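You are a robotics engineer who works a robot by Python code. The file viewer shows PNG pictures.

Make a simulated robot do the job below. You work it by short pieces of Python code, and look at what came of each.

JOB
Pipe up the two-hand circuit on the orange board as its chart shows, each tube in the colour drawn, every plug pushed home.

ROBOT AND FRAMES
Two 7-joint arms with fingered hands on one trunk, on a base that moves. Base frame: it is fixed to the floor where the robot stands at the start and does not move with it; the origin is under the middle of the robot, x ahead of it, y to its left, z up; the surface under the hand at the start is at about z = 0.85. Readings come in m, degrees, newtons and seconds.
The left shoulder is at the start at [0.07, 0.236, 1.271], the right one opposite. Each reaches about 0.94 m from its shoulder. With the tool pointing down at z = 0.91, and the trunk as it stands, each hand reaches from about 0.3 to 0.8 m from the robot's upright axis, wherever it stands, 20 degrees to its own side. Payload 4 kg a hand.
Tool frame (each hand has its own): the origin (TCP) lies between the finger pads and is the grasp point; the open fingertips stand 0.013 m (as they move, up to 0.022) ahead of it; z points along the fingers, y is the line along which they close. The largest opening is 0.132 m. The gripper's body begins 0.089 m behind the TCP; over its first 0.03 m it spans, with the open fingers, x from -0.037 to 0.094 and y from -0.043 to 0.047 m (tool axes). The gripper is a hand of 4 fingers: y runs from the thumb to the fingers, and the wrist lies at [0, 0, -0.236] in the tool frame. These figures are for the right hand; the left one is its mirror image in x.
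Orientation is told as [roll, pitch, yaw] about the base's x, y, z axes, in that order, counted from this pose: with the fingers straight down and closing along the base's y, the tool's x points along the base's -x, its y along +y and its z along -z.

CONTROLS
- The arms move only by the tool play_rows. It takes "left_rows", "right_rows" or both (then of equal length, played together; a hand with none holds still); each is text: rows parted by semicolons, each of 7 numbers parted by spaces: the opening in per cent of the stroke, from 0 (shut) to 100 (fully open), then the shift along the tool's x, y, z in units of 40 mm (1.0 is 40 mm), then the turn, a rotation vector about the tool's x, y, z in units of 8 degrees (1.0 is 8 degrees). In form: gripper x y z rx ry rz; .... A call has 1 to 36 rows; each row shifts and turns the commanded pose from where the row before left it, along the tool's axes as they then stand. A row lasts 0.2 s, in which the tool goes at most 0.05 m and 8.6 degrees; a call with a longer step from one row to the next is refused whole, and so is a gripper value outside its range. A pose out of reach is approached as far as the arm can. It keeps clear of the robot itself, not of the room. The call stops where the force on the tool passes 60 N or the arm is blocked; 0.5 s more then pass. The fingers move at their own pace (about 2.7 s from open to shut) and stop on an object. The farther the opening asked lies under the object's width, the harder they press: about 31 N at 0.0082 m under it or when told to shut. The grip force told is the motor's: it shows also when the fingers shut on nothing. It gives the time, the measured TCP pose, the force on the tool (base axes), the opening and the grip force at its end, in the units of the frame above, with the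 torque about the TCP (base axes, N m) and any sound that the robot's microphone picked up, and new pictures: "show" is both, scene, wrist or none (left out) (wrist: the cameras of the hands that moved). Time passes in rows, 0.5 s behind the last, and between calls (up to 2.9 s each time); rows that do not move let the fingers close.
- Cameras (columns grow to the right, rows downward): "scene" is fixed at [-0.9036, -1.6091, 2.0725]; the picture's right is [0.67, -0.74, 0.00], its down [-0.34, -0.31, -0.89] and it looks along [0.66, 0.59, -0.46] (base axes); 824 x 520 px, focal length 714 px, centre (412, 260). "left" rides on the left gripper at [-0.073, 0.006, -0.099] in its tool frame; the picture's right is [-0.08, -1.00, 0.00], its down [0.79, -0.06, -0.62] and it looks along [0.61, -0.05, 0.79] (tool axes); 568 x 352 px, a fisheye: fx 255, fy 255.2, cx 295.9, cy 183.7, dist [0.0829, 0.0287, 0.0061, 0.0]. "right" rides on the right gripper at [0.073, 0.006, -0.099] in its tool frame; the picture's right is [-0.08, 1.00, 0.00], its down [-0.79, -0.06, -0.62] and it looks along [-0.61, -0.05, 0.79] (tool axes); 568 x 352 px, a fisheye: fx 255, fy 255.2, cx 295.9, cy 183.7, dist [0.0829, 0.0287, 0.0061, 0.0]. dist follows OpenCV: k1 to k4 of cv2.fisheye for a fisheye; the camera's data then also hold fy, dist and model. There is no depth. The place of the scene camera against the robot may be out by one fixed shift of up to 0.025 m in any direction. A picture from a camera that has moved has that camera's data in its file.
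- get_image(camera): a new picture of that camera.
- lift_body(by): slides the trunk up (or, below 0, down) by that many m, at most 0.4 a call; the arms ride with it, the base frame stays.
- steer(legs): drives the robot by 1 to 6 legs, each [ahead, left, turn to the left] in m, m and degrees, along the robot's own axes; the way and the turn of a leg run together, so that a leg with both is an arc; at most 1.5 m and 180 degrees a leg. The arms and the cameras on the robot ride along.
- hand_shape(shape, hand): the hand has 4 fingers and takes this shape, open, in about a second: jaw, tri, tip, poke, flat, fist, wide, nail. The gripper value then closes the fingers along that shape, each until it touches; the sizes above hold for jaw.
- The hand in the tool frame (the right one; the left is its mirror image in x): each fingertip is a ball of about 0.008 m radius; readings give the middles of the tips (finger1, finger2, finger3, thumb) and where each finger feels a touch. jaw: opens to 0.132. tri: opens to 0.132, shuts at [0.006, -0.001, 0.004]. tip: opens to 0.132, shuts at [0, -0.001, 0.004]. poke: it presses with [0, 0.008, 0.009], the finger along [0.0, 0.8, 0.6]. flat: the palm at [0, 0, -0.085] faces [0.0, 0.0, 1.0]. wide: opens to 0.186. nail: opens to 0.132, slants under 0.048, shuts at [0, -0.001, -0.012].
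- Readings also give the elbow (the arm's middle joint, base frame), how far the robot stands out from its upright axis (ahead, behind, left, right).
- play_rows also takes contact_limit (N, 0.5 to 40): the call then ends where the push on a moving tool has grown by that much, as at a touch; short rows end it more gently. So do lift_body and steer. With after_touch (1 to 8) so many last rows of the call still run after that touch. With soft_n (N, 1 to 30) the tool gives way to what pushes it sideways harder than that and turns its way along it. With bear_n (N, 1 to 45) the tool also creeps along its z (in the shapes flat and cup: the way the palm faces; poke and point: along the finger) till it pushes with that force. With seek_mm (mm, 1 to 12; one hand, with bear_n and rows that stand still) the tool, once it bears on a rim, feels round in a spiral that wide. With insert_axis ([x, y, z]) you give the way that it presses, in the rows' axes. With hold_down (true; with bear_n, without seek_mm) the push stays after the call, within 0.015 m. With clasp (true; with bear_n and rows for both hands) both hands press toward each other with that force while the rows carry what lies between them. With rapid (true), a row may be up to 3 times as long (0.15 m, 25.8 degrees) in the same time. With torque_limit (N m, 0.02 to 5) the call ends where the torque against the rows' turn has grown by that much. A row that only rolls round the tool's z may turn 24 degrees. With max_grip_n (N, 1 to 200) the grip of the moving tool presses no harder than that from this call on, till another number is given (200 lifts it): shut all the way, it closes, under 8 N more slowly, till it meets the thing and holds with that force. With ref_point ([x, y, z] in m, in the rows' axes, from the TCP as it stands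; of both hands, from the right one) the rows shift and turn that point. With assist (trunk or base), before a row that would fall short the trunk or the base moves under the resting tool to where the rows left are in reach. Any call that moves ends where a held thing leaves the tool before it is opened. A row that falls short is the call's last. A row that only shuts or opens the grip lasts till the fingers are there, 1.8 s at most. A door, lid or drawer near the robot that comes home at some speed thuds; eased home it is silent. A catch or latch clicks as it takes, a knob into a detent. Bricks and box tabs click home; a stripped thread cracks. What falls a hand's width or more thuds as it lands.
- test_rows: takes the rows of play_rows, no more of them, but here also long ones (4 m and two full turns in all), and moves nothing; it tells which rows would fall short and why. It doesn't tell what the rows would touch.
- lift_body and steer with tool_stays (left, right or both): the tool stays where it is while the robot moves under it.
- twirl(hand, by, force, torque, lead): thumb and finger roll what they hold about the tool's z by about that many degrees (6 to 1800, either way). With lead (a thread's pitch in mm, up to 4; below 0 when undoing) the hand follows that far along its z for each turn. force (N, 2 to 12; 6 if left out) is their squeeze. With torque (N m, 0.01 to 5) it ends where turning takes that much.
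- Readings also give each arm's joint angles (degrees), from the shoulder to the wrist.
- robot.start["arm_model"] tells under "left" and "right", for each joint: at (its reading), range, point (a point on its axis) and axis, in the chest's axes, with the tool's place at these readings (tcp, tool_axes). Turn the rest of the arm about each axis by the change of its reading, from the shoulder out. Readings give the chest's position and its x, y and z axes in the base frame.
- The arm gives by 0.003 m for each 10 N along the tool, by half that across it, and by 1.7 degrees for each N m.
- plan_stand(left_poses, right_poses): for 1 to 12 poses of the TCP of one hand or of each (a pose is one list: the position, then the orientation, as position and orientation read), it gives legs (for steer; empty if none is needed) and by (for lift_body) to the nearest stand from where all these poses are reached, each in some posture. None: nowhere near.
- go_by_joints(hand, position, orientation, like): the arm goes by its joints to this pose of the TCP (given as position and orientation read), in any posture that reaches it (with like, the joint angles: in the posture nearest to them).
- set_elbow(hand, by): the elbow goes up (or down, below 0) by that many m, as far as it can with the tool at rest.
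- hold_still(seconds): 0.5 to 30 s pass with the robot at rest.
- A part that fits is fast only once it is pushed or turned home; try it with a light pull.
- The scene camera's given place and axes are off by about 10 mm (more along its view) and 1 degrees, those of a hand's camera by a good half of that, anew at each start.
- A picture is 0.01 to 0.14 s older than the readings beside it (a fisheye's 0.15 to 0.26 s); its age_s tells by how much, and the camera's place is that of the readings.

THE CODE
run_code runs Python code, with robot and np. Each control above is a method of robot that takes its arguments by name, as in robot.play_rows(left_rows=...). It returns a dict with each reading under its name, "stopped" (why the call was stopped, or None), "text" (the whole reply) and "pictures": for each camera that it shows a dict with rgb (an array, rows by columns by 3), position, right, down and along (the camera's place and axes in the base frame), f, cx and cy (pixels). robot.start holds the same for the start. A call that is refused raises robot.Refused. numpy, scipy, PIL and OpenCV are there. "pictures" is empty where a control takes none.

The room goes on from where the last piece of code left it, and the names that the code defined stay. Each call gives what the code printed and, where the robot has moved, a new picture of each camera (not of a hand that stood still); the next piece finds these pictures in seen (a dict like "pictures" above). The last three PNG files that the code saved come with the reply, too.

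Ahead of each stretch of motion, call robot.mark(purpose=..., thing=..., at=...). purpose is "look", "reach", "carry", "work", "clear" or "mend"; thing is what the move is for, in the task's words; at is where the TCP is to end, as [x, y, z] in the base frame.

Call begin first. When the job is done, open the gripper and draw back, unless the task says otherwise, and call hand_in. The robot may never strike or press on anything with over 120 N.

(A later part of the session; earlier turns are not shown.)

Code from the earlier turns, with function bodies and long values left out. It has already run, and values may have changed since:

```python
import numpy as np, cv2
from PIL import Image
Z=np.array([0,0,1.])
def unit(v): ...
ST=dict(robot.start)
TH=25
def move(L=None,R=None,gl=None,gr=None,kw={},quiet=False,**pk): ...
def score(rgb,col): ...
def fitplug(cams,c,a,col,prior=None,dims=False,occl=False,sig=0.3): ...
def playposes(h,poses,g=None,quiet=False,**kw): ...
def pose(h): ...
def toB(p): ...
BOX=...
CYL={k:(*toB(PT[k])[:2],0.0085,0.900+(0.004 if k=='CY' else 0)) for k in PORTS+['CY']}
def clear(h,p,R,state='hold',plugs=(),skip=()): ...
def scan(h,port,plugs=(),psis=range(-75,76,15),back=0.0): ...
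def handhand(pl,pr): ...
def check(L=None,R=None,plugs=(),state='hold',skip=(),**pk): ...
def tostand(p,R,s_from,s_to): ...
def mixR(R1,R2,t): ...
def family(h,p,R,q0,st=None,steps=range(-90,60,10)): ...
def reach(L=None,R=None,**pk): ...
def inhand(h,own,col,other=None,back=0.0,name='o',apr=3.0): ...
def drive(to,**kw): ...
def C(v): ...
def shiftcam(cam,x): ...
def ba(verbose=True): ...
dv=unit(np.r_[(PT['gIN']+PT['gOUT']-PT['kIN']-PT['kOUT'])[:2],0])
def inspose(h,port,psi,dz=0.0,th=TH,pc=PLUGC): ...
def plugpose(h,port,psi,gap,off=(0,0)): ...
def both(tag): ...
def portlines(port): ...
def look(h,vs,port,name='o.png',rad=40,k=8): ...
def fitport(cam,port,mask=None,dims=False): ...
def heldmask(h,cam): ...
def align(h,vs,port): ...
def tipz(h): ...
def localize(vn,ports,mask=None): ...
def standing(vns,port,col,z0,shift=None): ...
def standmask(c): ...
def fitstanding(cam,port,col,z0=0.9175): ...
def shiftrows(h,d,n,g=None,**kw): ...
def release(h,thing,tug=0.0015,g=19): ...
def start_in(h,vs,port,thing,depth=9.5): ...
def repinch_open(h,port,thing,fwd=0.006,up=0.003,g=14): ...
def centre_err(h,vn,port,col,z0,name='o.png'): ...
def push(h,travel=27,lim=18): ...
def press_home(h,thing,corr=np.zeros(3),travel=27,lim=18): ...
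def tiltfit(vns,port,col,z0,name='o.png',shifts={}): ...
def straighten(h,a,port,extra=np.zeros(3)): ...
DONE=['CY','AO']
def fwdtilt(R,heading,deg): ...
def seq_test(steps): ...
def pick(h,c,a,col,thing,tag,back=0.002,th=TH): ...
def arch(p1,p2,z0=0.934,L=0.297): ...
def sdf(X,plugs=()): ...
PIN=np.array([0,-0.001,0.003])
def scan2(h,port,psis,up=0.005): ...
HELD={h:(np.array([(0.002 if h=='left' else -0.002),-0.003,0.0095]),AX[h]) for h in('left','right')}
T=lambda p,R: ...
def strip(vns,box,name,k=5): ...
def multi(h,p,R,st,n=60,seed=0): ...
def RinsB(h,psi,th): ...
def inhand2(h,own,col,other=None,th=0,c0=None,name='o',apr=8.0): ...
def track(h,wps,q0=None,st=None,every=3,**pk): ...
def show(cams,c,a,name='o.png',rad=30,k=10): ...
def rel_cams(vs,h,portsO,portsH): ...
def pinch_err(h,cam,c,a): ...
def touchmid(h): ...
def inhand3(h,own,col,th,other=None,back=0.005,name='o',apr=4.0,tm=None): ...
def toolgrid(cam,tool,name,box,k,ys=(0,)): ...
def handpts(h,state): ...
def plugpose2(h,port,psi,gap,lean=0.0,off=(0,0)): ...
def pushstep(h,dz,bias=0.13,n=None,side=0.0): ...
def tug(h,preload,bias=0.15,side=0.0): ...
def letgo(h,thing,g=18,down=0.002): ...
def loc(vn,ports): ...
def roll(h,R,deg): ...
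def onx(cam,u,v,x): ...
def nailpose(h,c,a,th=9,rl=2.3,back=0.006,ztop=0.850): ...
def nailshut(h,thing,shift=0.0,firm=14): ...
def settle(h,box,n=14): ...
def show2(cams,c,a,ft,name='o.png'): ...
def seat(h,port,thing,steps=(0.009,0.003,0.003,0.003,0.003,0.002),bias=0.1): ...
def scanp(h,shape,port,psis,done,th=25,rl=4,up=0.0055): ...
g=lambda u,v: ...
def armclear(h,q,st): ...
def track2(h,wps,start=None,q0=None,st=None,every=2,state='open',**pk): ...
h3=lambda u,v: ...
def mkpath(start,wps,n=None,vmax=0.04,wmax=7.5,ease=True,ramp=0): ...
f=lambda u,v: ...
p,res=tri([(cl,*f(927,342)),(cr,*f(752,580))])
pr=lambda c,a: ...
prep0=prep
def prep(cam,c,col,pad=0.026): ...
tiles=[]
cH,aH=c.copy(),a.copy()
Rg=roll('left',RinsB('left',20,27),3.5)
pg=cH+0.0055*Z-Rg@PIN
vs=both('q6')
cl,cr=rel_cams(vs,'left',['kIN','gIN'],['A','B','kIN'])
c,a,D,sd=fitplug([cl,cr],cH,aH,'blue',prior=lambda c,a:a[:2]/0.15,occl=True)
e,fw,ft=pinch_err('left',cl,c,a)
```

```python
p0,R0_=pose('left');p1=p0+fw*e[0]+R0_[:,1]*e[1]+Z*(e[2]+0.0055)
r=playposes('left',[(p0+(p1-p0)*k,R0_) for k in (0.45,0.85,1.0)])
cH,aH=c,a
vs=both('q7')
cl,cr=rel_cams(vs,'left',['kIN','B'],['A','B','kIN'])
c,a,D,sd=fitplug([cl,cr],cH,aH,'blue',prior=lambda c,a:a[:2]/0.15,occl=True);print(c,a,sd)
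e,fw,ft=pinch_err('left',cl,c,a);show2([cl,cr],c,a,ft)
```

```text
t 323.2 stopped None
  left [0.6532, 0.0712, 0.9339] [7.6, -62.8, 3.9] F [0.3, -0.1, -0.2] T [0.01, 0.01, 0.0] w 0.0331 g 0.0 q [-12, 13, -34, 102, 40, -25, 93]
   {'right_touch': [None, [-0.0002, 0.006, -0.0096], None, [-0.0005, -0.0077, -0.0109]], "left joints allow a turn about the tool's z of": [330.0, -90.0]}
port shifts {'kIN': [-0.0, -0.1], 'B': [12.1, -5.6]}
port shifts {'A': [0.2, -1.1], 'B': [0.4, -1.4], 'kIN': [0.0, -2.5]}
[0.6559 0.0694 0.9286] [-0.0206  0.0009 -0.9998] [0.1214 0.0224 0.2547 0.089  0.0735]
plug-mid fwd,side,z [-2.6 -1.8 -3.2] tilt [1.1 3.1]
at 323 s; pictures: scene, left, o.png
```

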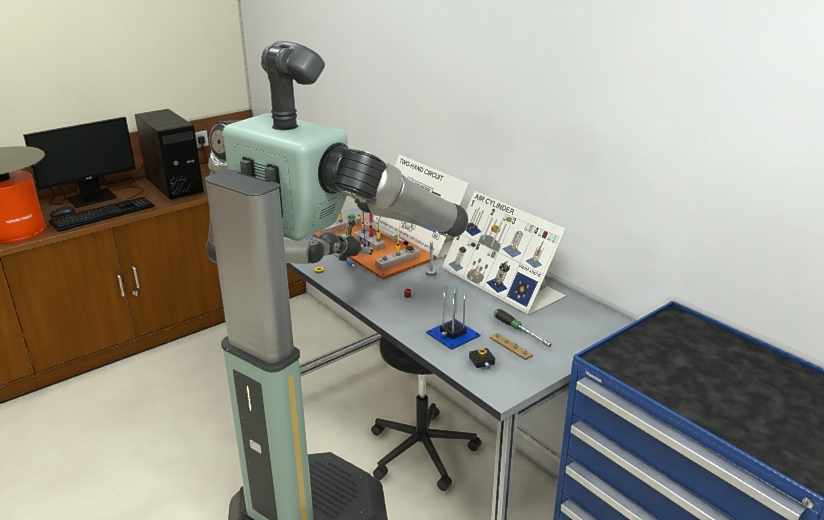

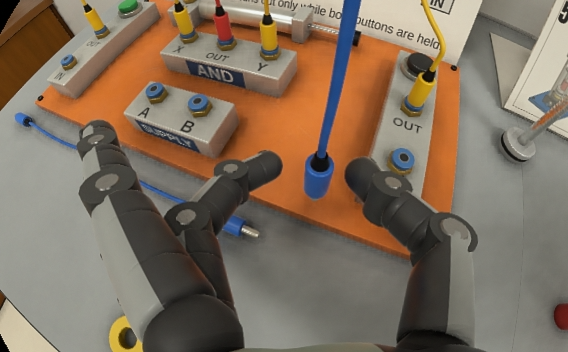

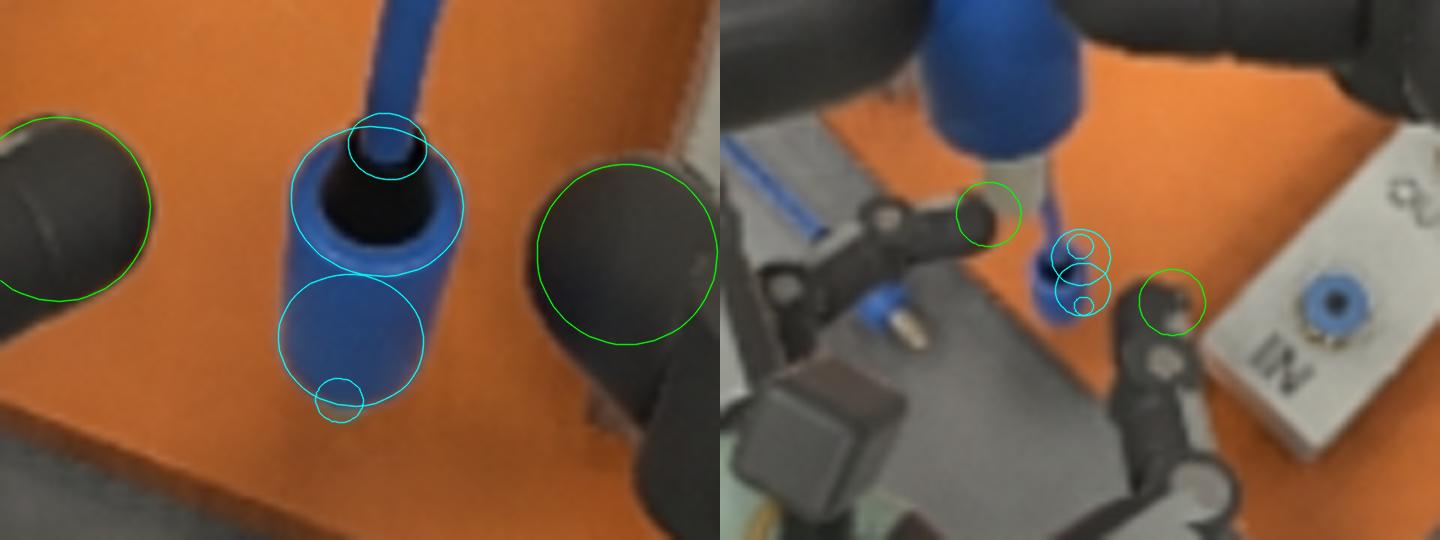

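```python
cl,cr=rel_cams(vs,'left',['kIN'],['A','B','kIN'])
c,a,D,sd=fitplug([cl,cr],cH,aH,'blue',prior=lambda c,a:a[:2]/0.15,occl=True);print(c,a,sd)
e,fw,ft=pinch_err('left',cl,c,a);show2([cl,cr],c,a,ft)
```

```text
port shifts {'kIN': [-0.0, -0.1]}
port shifts {'A': [0.2, -1.1], 'B': [0.4, -1.4], 'kIN': [0.0, -2.5]}
[0.6568 0.0694 0.9268] [-0.029  -0.0005 -0.9996] [0.1096 0.0228 0.2302 0.0896 0.0744]
plug-mid fwd,side,z [-1.6 -1.9 -5. ] tilt [1.6 3.1]
at 323 s; pictures: o.png
```

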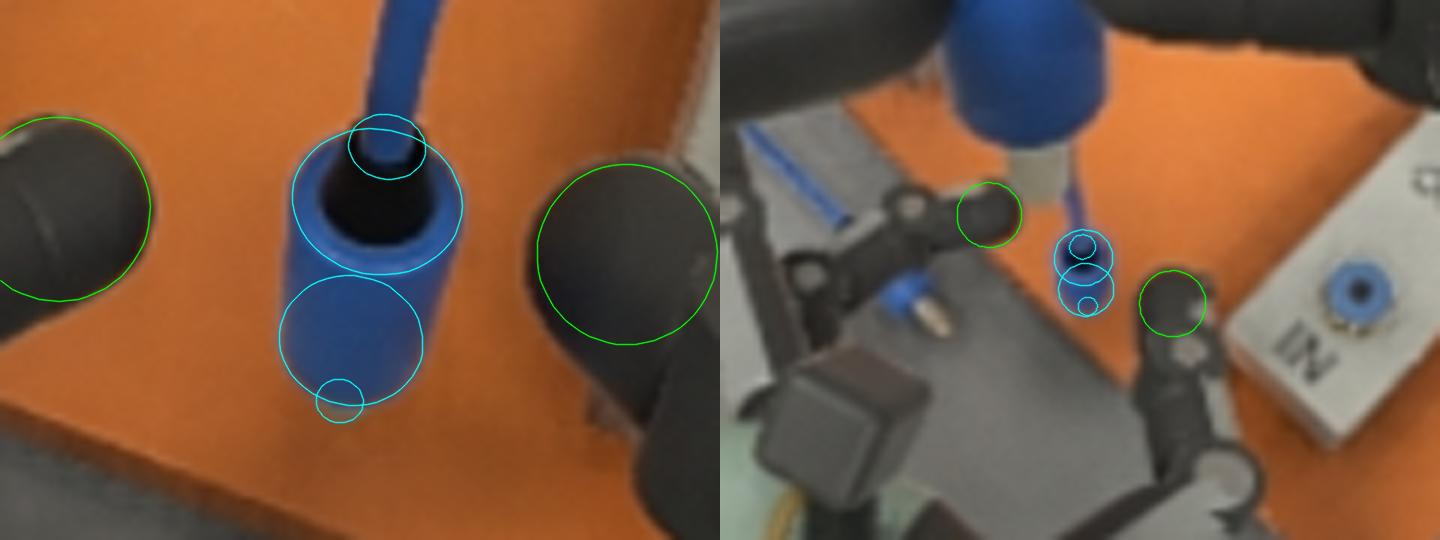

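```python
es=[]
for i in range(4):
    vs=both('q8')
    import io,contextlib
    with contextlib.redirect_stdout(io.StringIO()):
        cl,cr=rel_cams(vs,'left',['kIN'],['A','B','kIN'])
    c,a,D,sd=fitplug([cl,cr],c,a,'blue',prior=lambda c,a:a[:2]/0.15,occl=True)
    e,fw,ft=pinch_err('left',cl,c,a);es.append(e)
print(np.mean(es,0)*1000, ST['left_fingertips'])
```

```text
plug-mid fwd,side,z [-1.6 -1.9 -4.9] tilt [1.7 3.2]
plug-mid fwd,side,z [-1.6 -1.9 -4.9] tilt [1.8 3.1]
plug-mid fwd,side,z [-1.7 -1.9 -4.9] tilt [1.7 3.1]
plug-mid fwd,side,z [-1.5 -2.  -5.1] tilt [1.8 3.1]
[-1.6053 -1.9393 -4.9413] [[-0.0225, 0.1017, -0.012], [0.0006, 0.0241, 0.005], [0.0228, 0.1023, -0.0124], [0.0002, -0.0262, 0.0036]]
at 323 s; pictures: none, as the robot has not moved
```

```python
e=np.mean(es,0);p0,R0_=pose('left');p1=p0+fw*e[0]+R0_[:,1]*e[1]*0.8+Z*(e[2]+0.0055)
r=playposes('left',[(p1,R0_)]*4,g=[24,24,0,0])
print(r.get('left_touch'),ST['left_fingertips'])
vs=both('q9')
cl,cr=rel_cams(vs,'left',['kIN'],['A','B','kIN'])
HELD['left']=inhand3('left','Lq9','blue',28,other=cr)
```

```text
t 325.4 stopped None
  left [0.6532, 0.0685, 0.9346] [7.6, -62.8, 3.9] F [-0.8, 0.4, 0.3] T [0.01, -0.01, 0.0] w 0.0113 g 31.2 q [-12, 13, -34, 102, 40, -25, 93]
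   {'left_mean force': [-0.07, 0.07, -0.09], 'left_touch': [None, [0.0001, 0.0057, 0.0043], None, [-0.0004, -0.0088, 0.0031]], 'right_mean force': [-0.01, -0.21, -0.45], 'right_touch': [None, [0.0001, 0.0063, -0.0096], None, [0.0004, -0.0081, -0.0114]], "left joints allow a turn about the tool's z of": [320.0, -90.0]}
[None, [0.0001, 0.0057, 0.0043], None, [-0.0004, -0.0088, 0.0031]] [[-0.0231, 0.0956, -0.0059], [0.0003, 0.0097, 0.0037], [0.0227, 0.0962, -0.0052], [0.0, -0.0145, 0.0015]]
port shifts {'kIN': [-0.7, -0.2]}
port shifts {'A': [1.9, 0.1], 'B': [1.9, -0.7], 'kIN': [1.2, -2.8]}
left c [ 4.6 -2.8  6.1] below pinch 5.4 pitch 25.9 side -2.9 tip [29.8 -4.2 18.3]
at 325 s; pictures: scene, left, o.png
```

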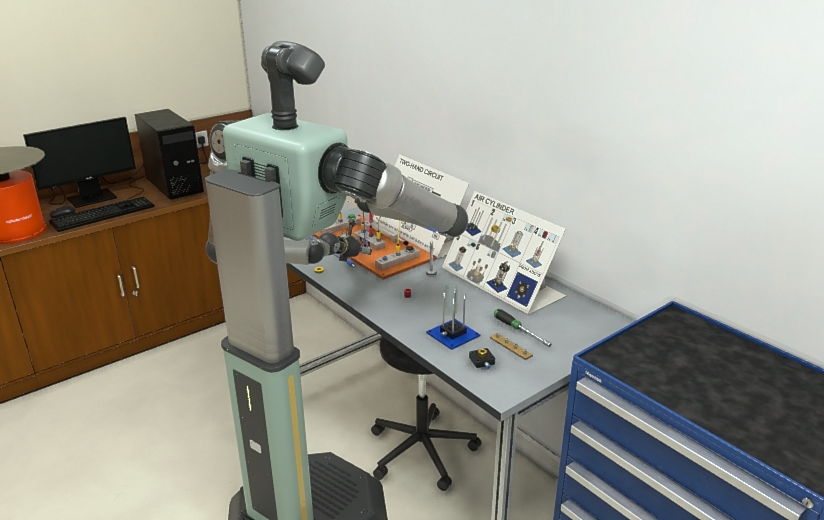

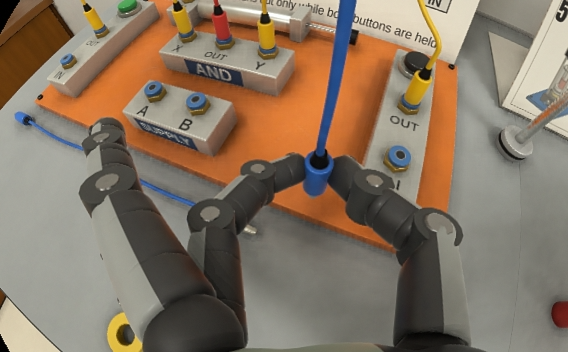

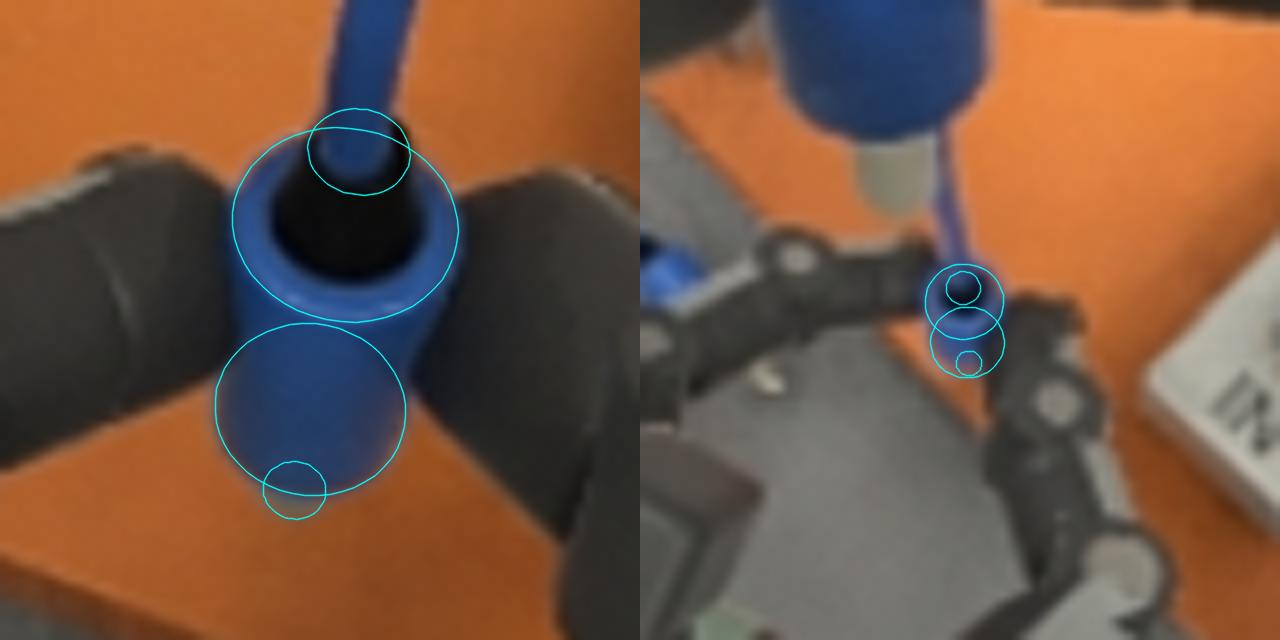

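```python
print(HELD,TH)
for psl in (15,22,28,35):
  for psr in (25,32,40,48):
    pl=plugpose('left','B',psl,0.008);prr=plugpose('right','kIN',psr,0.008)
    pl2=(pl[0]-0.024*Z,pl[1]);pr2=(prr[0]-0.024*Z,prr[1])
    print(psl,psr,handhand(pl,prr),handhand(pl2,prr),clear('left',*pl2,'hold',DONE,skip=('B',))[:2],clear('right',*pr2,'hold',DONE,skip=('kIN',))[:2])
```

```text
{'left': (array([ 0.0046, -0.0028,  0.0061]), array([ 0.8979, -0.0502,  0.4373])), 'right': (array([-0.0053, -0.0017, -0.0103]), array([-0.9843, -0.0026,  0.1765]))} 25
15 25 (49, 'th', 'th') (47, 'th', 'th') [(7.4, 'SUP', 'sp-1'), (24.2, 'A', 'mid')] [(19.3, 'K', 'th'), (21.3, 'board', 'sp-1')]
15 32 (56, 'th', 'th') (54, 'th', 'th') [(7.4, 'SUP', 'sp-1'), (24.2, 'A', 'mid')] [(19.2, 'K', 'th'), (19.4, 'board', 'sp-1')]
15 40 (63, 'th', 'th') (63, 'th', 'th') [(7.4, 'SUP', 'sp-1'), (24.2, 'A', 'mid')] [(18.6, 'board', 'sp-1'), (19.0, 'K', 'th')]
15 48 (68, 'th', 'th') (67, 'th', 'th') [(7.4, 'SUP', 'sp-1'), (24.2, 'A', 'mid')] [(18.6, 'board', 'sp-1'), (19.0, 'K', 'th')]
22 25 (45, 'th', 'th') (41, 'th', 'th') [(8.9, 'SUP', 'sp-1'), (25.9, 'A', 'mid')] [(19.3, 'K', 'th'), (21.3, 'board', 'sp-1')]
22 32 (52, 'th', 'th') (48, 'th', 'th') [(8.9, 'SUP', 'sp-1'), (25.9, 'A', 'mid')] [(19.2, 'K', 'th'), (19.4, 'board', 'sp-1')]
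22 40 (60, 'th', 'th') (56, 'th', 'th') [(8.9, 'SUP', 'sp-1'), (25.9, 'A', 'mid')] [(18.6, 'board', 'sp-1'), (19.0, 'K', 'th')]
22 48 (65, 'th', 'th') (63, 'th', 'th') [(8.9, 'SUP', 'sp-1'), (25.9, 'A', 'mid')] [(18.6, 'board', 'sp-1'), (19.0, 'K', 'th')]
28 25 (41, 'th', 'th') (35, 'th', 'th') [(13.9, 'SUP', 'sp-1'), (27.0, 'A', 'mid')] [(19.3, 'K', 'th'), (21.3, 'board', 'sp-1')]
28 32 (47, 'th', 'th') (42, 'th', 'th') [(13.9, 'SUP', 'sp-1'), (27.0, 'A', 'mid')] [(19.2, 'K', 'th'), (19.4, 'board', 'sp-1')]
28 40 (55, 'th', 'th') (50, 'th', 'th') [(13.9, 'SUP', 'sp-1'), (27.0, 'A', 'mid')] [(18.6, 'board', 'sp-1'), (19.0, 'K', 'th')]
28 48 (62, 'th', 'th') (58, 'th', 'th') [(13.9, 'SUP', 'sp-1'), (27.0, 'A', 'mid')] [(18.6, 'board', 'sp-1'), (19.0, 'K', 'th')]
35 25 (36, 'th', 'th') (28, 'th', 'th') [(19.4, 'SUP', 'th'), (28.0, 'A', 'mid')] [(19.3, 'K', 'th'), (21.3, 'board', 'sp-1')]
35 32 (42, 'th', 'th') (35, 'th', 'th') [(19.4, 'SUP', 'th'), (28.0, 'A', 'mid')] [(19.2, 'K', 'th'), (19.4, 'board', 'sp-1')]
35 40 (50, 'body', 'th') (41, 'body', 'th') [(19.4, 'SUP', 'th'), (28.0, 'A', 'mid')] [(18.6, 'board', 'sp-1'), (19.0, 'K', 'th')]
35 48 (56, 'body', 'th') (47, 'body', 'th') [(19.4, 'SUP', 'th'), (28.0, 'A', 'mid')] [(18.6, 'board', 'sp-1'), (19.0, 'K', 'th')]
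at 325 s; pictures: none, as the robot has not moved
```

```python
pl=plugpose('left','B',27,0.008);prr=plugpose('right','kIN',36,0.008)
pL0,RL0=pose('left');pR0,RR0=pose('right')
print(pl[0],prr[0],pL0,pR0)
WL=[(0.5*(pL0+pl[0])+np.array([-0.008,0,0.016]),mixR(RL0,pl[1],0.5)),(pl[0]+0.008*Z,pl[1]),pl]
WR=[(np.r_[0.45*pR0[:2]+0.55*prr[0][:2]+np.array([0.005,-0.02]),1.10],mixR(RR0,prr[1],0.45)),(prr[0]+0.06*Z+np.array([0,-0.005,0]),mixR(RR0,prr[1],0.9)),prr]
check(WL,WR,plugs=DONE,n=11,ramp=2)
track2('left',WL,state='hold');track2('right',WR,state='hold')
```

```text
[0.7123 0.1808 0.9425] [0.7112 0.0176 0.9389] [0.6532 0.069  0.9352] [0.6281 0.042  1.185 ]
0 d 0.246 el [85, 87] (101, 'cam', 'th') [(43.9, 'K', 'th'), (155.6, 'yel2', 'sp-1')]
1 d 0.226 el [86, 86] (81, 'cam', 'th') [(52.1, 'K', 'th'), (142.5, 'yel2', 'sp-1')]
2 d 0.204 el [86, 84] (62, 'cam', 'th') [(55.5, 'SUP', 'sp-1'), (126.6, 'yel2', 'sp-1')]
3 d 0.186 el [86, 83] (50, 'cam', 'th') [(56.9, 'SUP', 'sp-1'), (111.2, 'yel2', 'sp-1')]
4 d 0.172 el [86, 81] (44, 'cam', 'th') [(56.2, 'SUP', 'sp-1'), (94.3, 'yel2', 'sp-1')]
5 d 0.162 el [86, 79] (49, 'cam', 'th') [(52.9, 'SUP', 'sp-1'), (77.1, 'yel2', 'mid')]
6 d 0.159 el [86, 78] (50, 'body', 'th') [(47.0, 'B', 'mid'), (57.8, 'yel2', 'mid')]
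7 d 0.160 el [86, 76] (46, 'th', 'th') [(43.5, 'B', 'mid'), (46.8, 'yel2', 'mid')]
8 d 0.161 el [86, 75] (49, 'th', 'th') [(40.5, 'SUP', 'sp-1'), (42.3, 'yel2', 'mid')]
9 d 0.159 el [86, 75] (52, 'th', 'th') [(36.3, 'B', 'th'), (39.6, 'kIN', 'th')]
10 d 0.158 el [86, 75] (52, 'th', 'th') [(31.6, 'B', 'th'), (32.1, 'kIN', 'th')]
every row is in reach
   0 [-11, 14, -33, 102, 39, -27, 94] 0.0 (148, 'table') (53.4, 'K', 'th')
   2 [-7, 17, -27, 100, 35, -30, 100] 0.0 (157, 'table') (49.8, 'B', 'mid')
   4 [-4, 17, -25, 94, 32, -29, 103] 0.0 (144, 'ring') (31.6, 'B', 'th')
   0 [53, 22, -95, 119, 32, -64, 135] 0.0 (190, 'rods') (148.6, 'yel2', 'sp-1')
   2 [50, 22, -101, 108, 46, -51, 130] 0.0 (165, 'rods') (107.6, 'yel2', 'sp-1')
   4 [42, 17, -101, 90, 51, -39, 132] 0.0 (128, 'rods') (61.3, 'yel2', 'mid')
   6 [33, 8, -99, 69, 53, -26, 136] 0.0 (100, 'table') (41.4, 'yel2', 'mid')
   7 [31, 6, -97, 63, 53, -22, 137] 0.0 (79, 'table') (32.1, 'kIN', 'th')
at 325 s; pictures: scene
```

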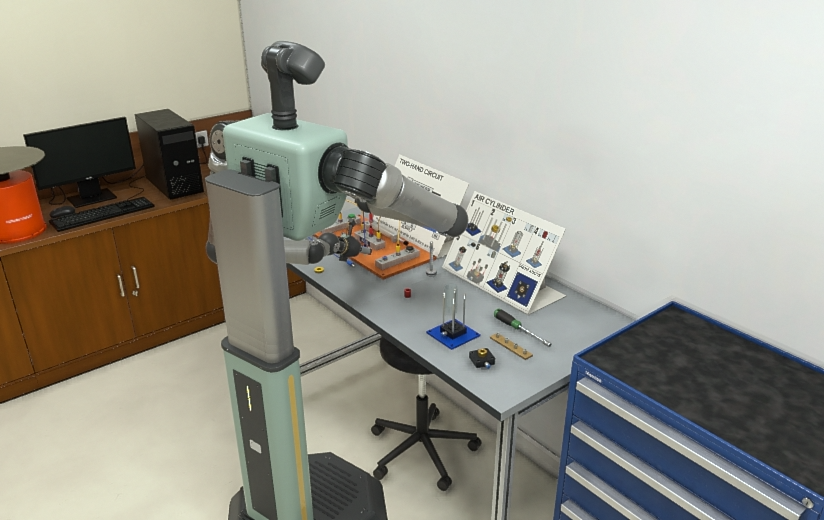

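```python
robot.mark(purpose='carry',thing='blue tube to SUPPLY B and black IN',at=pl[0].tolist())
r=move(WL,WR,n=12,ramp=2)
print(r.get('left_touch'),r.get('right_touch'))
vs=both('s1')
```

```text
t 328.2 stopped None
  left [0.7118, 0.179, 0.9412] [7.0, -64.0, 11.3] F [-0.9, -0.5, -0.7] T [0.01, -0.02, 0.0] w 0.0114 g 31.2 q [-5, 17, -26, 96, 33, -28, 102]
  right [0.7127, 0.0163, 0.9402] [1.5, 80.1, -151.6] F [0.4, -1.1, -0.9] T [0.0, -0.01, -0.03] w 0.0074 g 13.7 q [38, 5, -112, 63, 58, -31, 146]
   {'left_touch': [None, [0.0001, 0.0066, 0.0035], None, [0.0007, -0.0084, 0.0032]], 'right_touch': [None, [-0.0001, 0.0063, -0.0104], None, [0.0006, -0.0068, -0.0111]], "left joints allow a turn about the tool's z of": [360.0, -90.0], "right joints allow a turn about the tool's z of": [80.0, -340.0]}
   err left [-0.5 -1.8 -1.3] mm 0.4 deg
   err right [ 1.5 -1.3  1.3] mm 0.3 deg
[None, [0.0001, 0.0066, 0.0035], None, [0.0007, -0.0084, 0.0032]] [None, [-0.0001, 0.0063, -0.0104], None, [0.0006, -0.0068, -0.0111]]
at 328 s; pictures: scene, right, left
```

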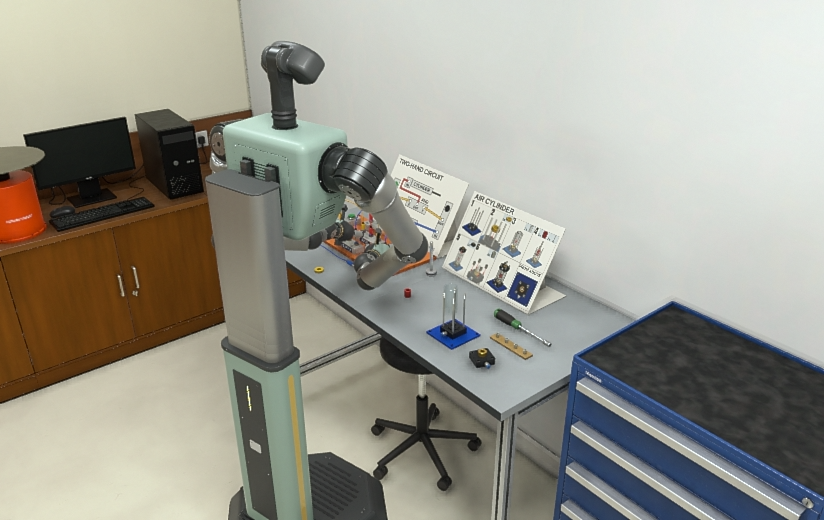

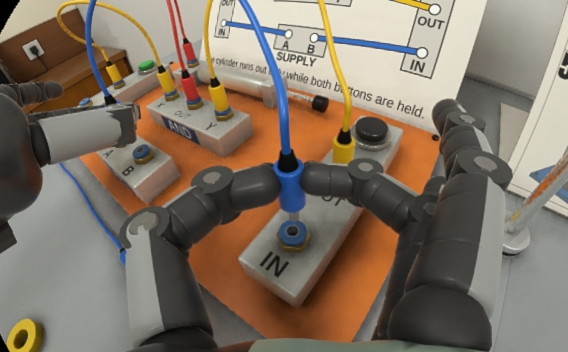

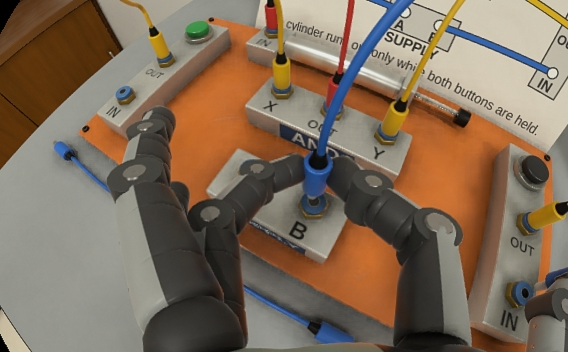

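```python
so=localize('Rs1',['B']);
cam=C('Ls1');print(fitport(cam,'B',heldmask('left',cam)))
HELD['left']=inhand3('left','Ls1','blue',26,name='i')
cam=C('Ls1');print(fitport(cam,'B',heldmask('left',cam)),localize('Ls1',['gIN','kIN']))
look('left',vs,'B')
```

```text
port shifts {'B': [-1.2, -1.5]}
(array([0.7158, 0.1769, 0.8995]), array([-0.5018, -2.5543]))
left c [ 4.  -2.1  5.1] below pinch 4.0 pitch 26.6 side -2.4 tip [29.  -3.3 17.7]
port shifts {'gIN': [-0.5, -4.0], 'kIN': [-1.5, -2.2]}
(array([0.7158, 0.1769, 0.8995]), array([-0.5026, -2.5733])) [-0.001  -0.0031  0.    ]
tip-port (u,v,z) mm [-0.3 -0.4  8.5] tilt [0.4 1. ]
left box origin 270 157 k 8
right box origin 98 106 k 8
at 328 s; pictures: i.png, o.png
```

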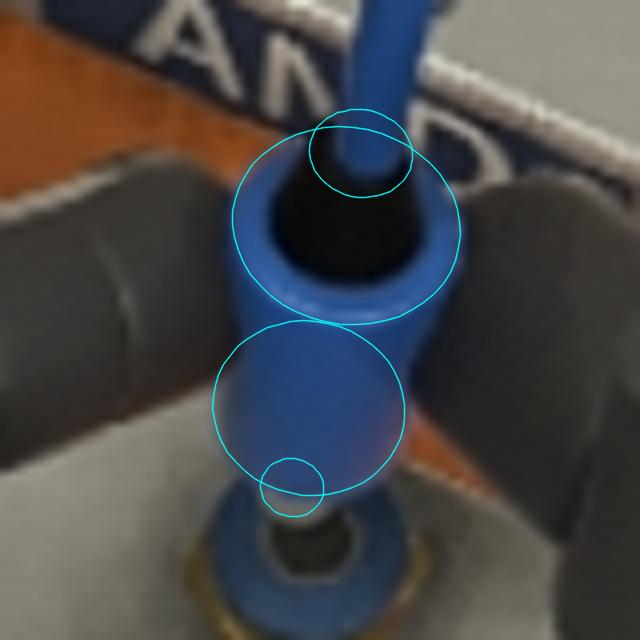

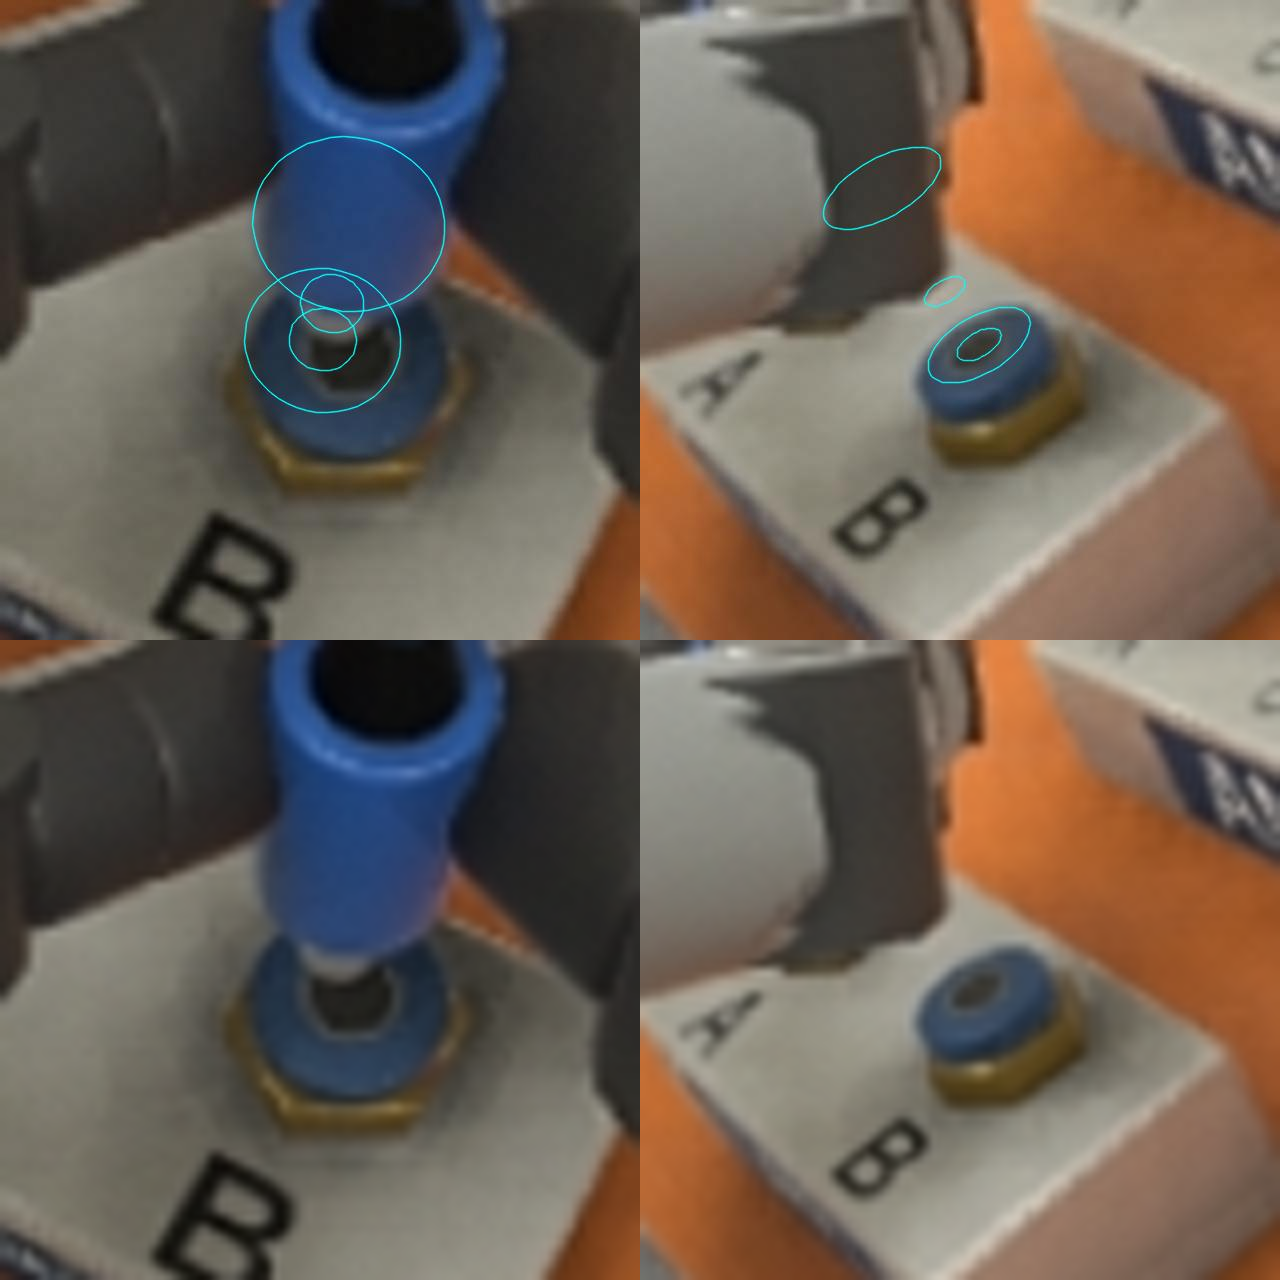

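```python
ct,at=HELD['left'];HELD['left']=(ct+0.0005*unit(np.array([0.103,-0.01,0.117])),at)
r=start_in('left',vs,'B','blue plug into SUPPLY B')
vs=both('s2');look('left',vs,'B')
```

```text
port seen [0.7158 0.1769 0.8995] tip [0.7161 0.1792 0.9076] need [-0.3 -2.3 -8.1]
t 330.7 stopped stopped in row 9 (left hand): the force on the tool changed by as much as was asked; the commanded pose now lies on the row's line, as far along as the tool got
  left [0.7129, 0.1776, 0.9273] [7.2, -64.0, 11.4] F [0.7, 1.0, 0.1] T [0.03, -0.01, -0.01] w 0.0114 g 31.4 q [-4, 16, -26, 93, 33, -26, 103]
   {'left_touch': [None, [0.0009, 0.0056, 0.004], None, [-0.0002, -0.0074, 0.0036]], 'right_touch': [None, [0.0, 0.0063, -0.0103], None, [-0.0002, -0.007, -0.0099]], "left joints allow a turn about the tool's z of": [360.0, -90.0], 'stopped in row 9 (left hand)': "the force on the tool changed by as much as was asked; the commanded pose now lies on the row's line, as far along as the tool got"}
tip z -6.580821965566086
tip-port (u,v,z) mm [ 1.1 -1.7 -5.8] tilt [0.4 1. ]
left box origin 270 153 k 8
right box origin 103 111 k 8
at 331 s; pictures: scene, left, o.png
```

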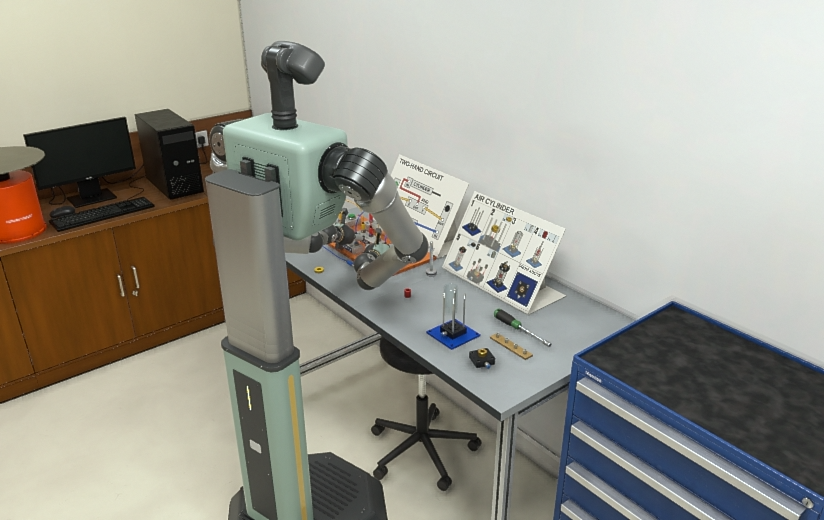

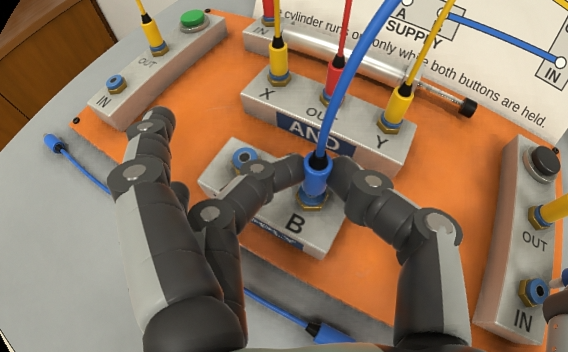

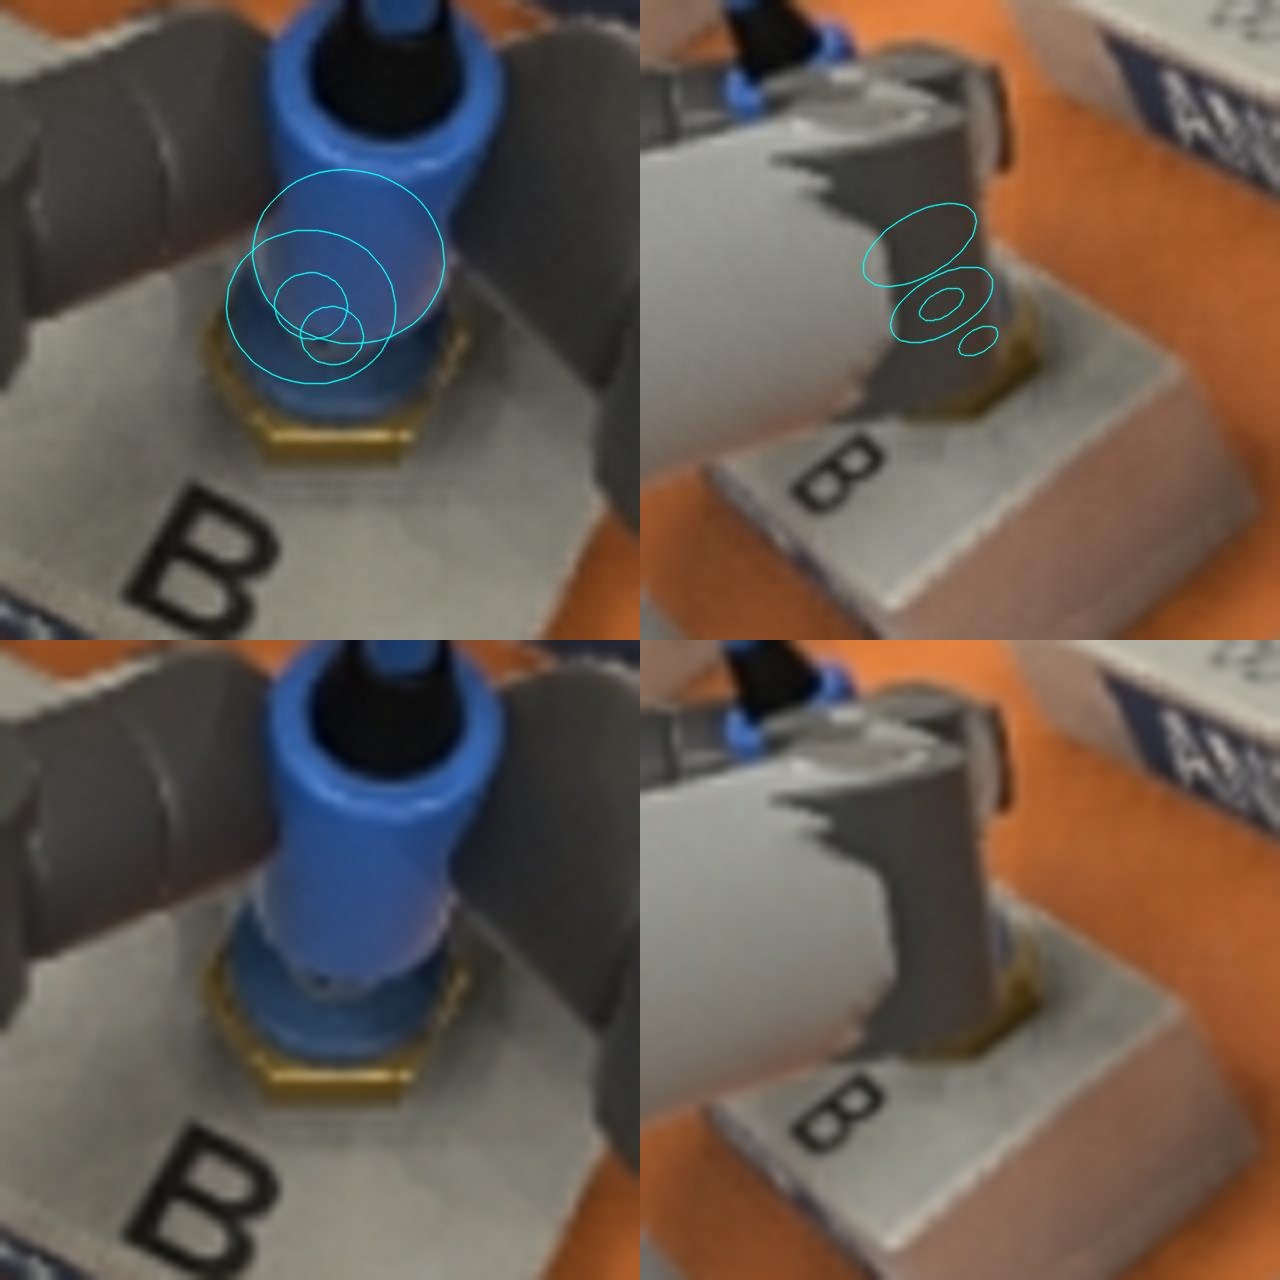

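```python
snap,pre=seat('left','B','blue plug into SUPPLY B')
```

```text
t 331.5 z 0.9233 tipz -10.6 F fw/side/up [1.5 1.6 8.7] g 31.1 w 0.0115 [None, [0.0001, 0.0068, 0.003], None, [-0.0003, -0.0078, 0.0034]]  
t 332.0 z 0.9231 tipz -10.7 F fw/side/up [1.  0.2 9.6] g 30.5 w 0.0115 [None, [0.0007, 0.0058, 0.0037], None, [0.0001, -0.0078, 0.0033]]  
t 332.6 z 0.919 tipz -14.8 F fw/side/up [1.1 0.7 9.6] g 31.1 w 0.0116 [None, [0.0003, 0.0053, 0.004], None, [0.0001, -0.0083, 0.0029]] snap 
t 333.2 z 0.9182 tipz -15.6 F fw/side/up [ 3.2  1.2 13.5] g 31.0 w 0.0116 [None, [-0.0009, 0.0065, 0.0044], None, [0.0002, -0.0084, 0.0037]]  
t 333.8 z 0.9179 tipz -15.9 F fw/side/up [ 3.5  1.6 17.7] g 30.7 w 0.0116 [None, [0.0003, 0.0056, 0.0044], None, [0.0005, -0.0082, 0.0025]]  
snap True preload 10.9
at 334 s; pictures: scene, left
```

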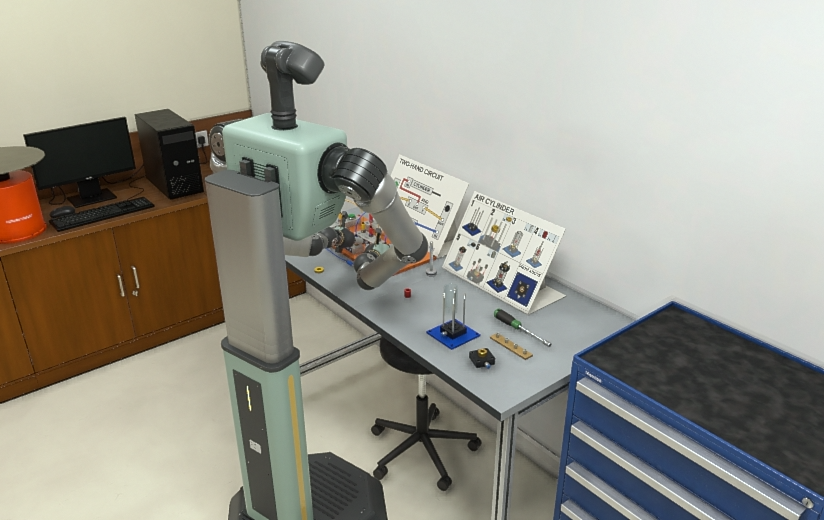

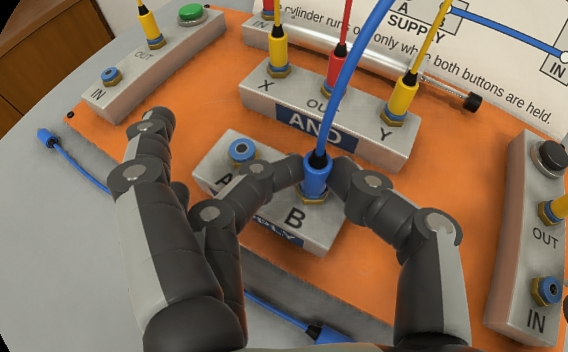

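```python
tug('left',0.0105)
vs=both('s3')
im=np.hstack([cv2.resize(C(vs[h])['rgb'],None,fx=1.7,fy=1.7) for h in ('left','right')]);Image.fromarray(im).save('w.png')
```

```text
t 334.6 z 0.9182 tipz -15.7 F fw/side/up [1.  1.  1.8] g 31.0 w 0.0116 [None, [0.0001, 0.0055, 0.0042], None, [0.0001, -0.0083, 0.0032]]  
t 335.1 z 0.9185 tipz -15.4 F fw/side/up [ 2.7  0.4 -2.1] g 30.9 w 0.0115 [None, [0.0005, 0.0055, 0.0041], None, [0.0004, -0.0077, 0.0036]]
at 335 s; pictures: scene, w.png
```

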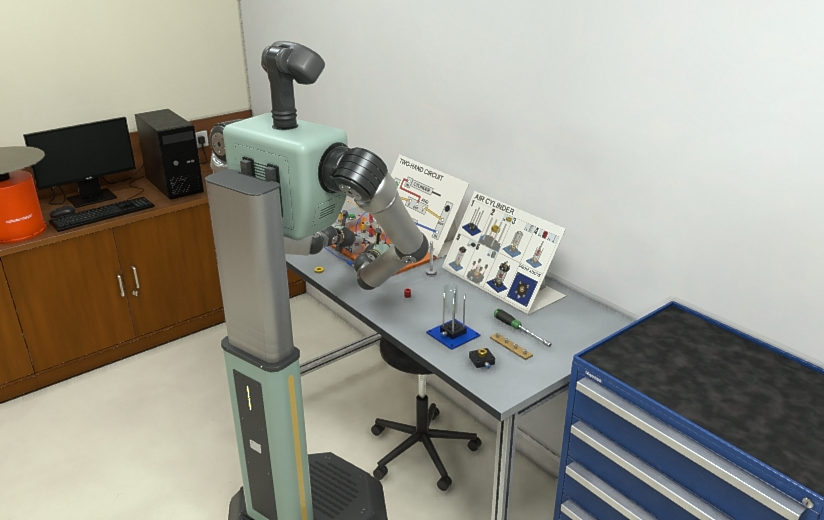

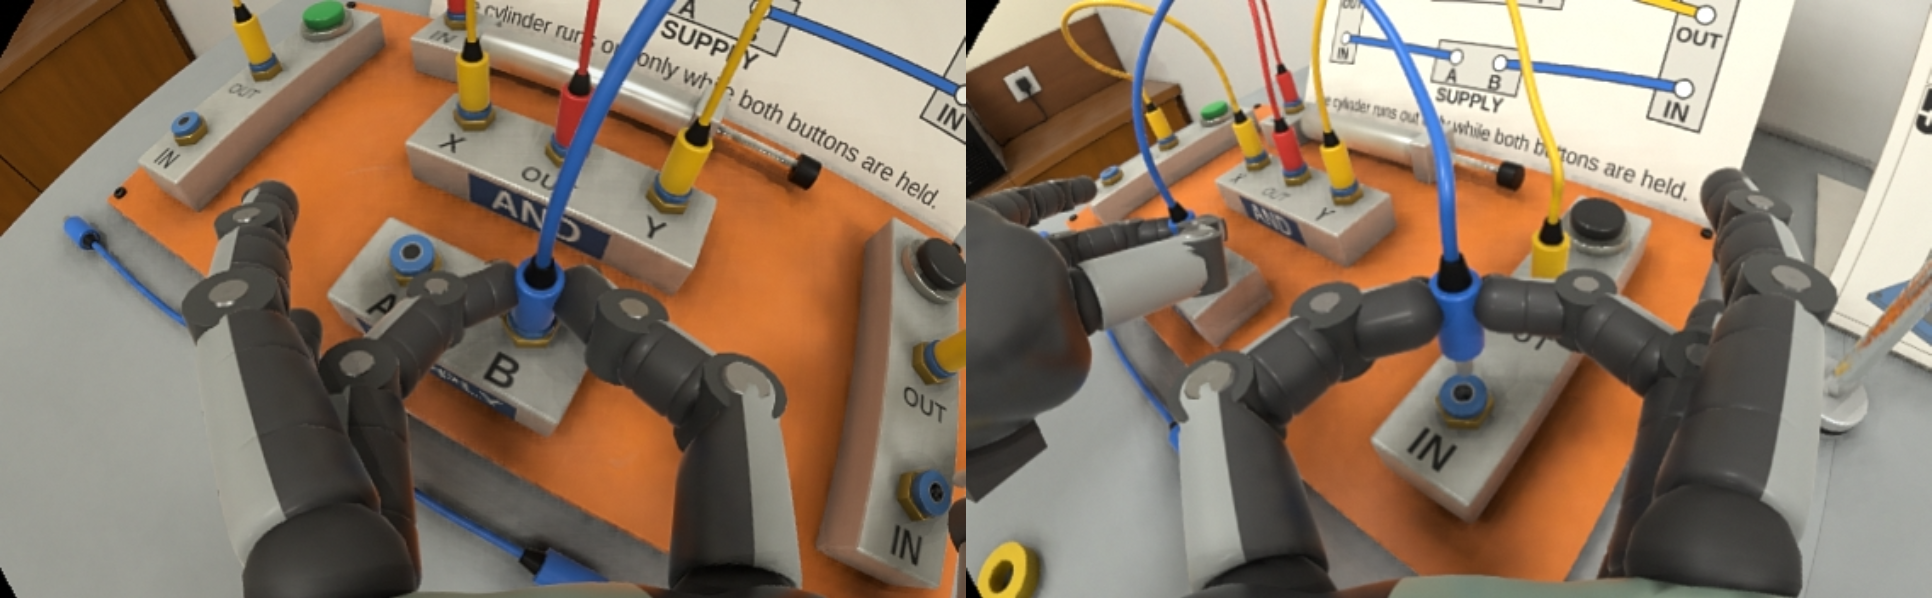

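```python
letgo('left','blue plug at SUPPLY B',g=17);DONE.append('B')
p0,R0_=pose('left');fw=unit(np.r_[R0_[:2,2],0])
Rw=RinsB('left',8,35)
W=[(p0-0.03*R0_[:,2],R0_),(p0-0.085*fw+0.065*Z+0.025*dv,mixR(R0_,Rw,0.8)),(p0-0.10*fw+0.09*Z+0.045*dv,Rw)]
check(L=W,plugs=DONE,state='open')
print(BOX,CYL)
```

```text
let go [0.2, -0.4, 0.6] 0.0216 None
0 d 0.149 el [86, 74] (36, 'th', 'th') [(8.5, 'PB', 'mid')]
1 d 0.151 el [85, 74] (39, 'th', 'th') [(35.8, 'PB', 'mid')]
2 d 0.162 el [83, 74] (58, 'th', 'th') [(63.3, 'PB', 'mid')]
3 d 0.180 el [80, 74] (89, 'th', 'th') [(90.9, 'PB', 'mid')]
4 d 0.197 el [80, 74] (111, 'th', 'th') [(106.7, 'PB', 'th')]
every row is in reach
{'AND': (-0.032, 0.017, -0.071, 0.071, 0.888), 'SUP': (-0.117, -0.068, -0.046, 0.046, 0.888), 'G': (-0.104, 0.072, 0.1695, 0.212, 0.888), 'K': (-0.104, 0.072, -0.212, -0.1695, 0.888), 'CYb': (np.float64(0.06486622758126832), np.float64(0.09686622758126832), np.float64(0.09600157216991288), np.float64(0.14300157216991288), 0.888), 'barrel': (np.float64(0.06786622758126833), np.float64(0.09386622758126832), -0.05, 0.09, 0.889), 'rod': (np.float64(0.07286622758126832), np.float64(0.08886622758126833), -0.115, -0.05, 0.884), 'board': (-0.132, 0.118, -0.251, 0.251, 0.8645), 'table': (-0.6, 0.4, -1.2, 0.42, 0.85), 'sdh': (0.003, 0.031, -0.777, -0.672, 0.879), 'sds': (0.0135, 0.0205, -0.91, -0.777, 0.864)} {'gIN': (np.float64(-0.07448623854800517), np.float64(0.19181544126072284), 0.0085, 0.9), 'gOUT': (np.float64(-0.01407040818496007), np.float64(0.19129551145738596), 0.0085, 0.9), 'A': (np.float64(-0.08465727592769393), np.float64(0.02526150551073374), 0.0085, 0.9), 'B': (np.float64(-0.08483727909540019), np.float64(-0.024750489903702412), 0.0085, 0.9), 'X': (np.float64(0.0006455582364711999), np.float64(0.05004288925649509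), 0.0085, 0.9), 'AO': (np.float64(0.0), np.float64(0.0), 0.0085, 0.9), 'Y': (np.float64(0.0006250589108679204), np.float64(-0.04954530614413196), 0.0085, 0.9), 'kIN': (np.float64(-0.07427689702142552), np.float64(-0.19050038286824764), 0.0085, 0.9), 'kOUT': (np.float64(-0.014279749711539592), np.float64(-0.1907001764851731), 0.0085, 0.9), 'CY': (np.float64(0.08086622758126832), np.float64(0.11100157216991288), 0.0085, 0.9), 'green': (np.float64(0.041109654985646754), np.float64(0.19141900172145354), 0.014, 0.903), 'black': (np.float64(0.041109654985646754), np.float64(-0.19141900172145354), 0.014, 0.903), 'piston': (0.031, -0.328, 0.005, 0.985), 'pbase': (0.031, -0.328, 0.02, 0.863), 'glass': (-0.085, -0.565, 0.026, 0.945), 'rcyl': (np.float64(-0.13188316486071783), np.float64(-0.39775703761881104), 0.011, 0.876), 'ring': (np.float64(-0.2710925614087682), np.float64(-0.05306327665754142), 0.017, 0.858), 'rods': (-0.175, -0.685, 0.045, 1.0)}
at 337 s; pictures: scene, left
```

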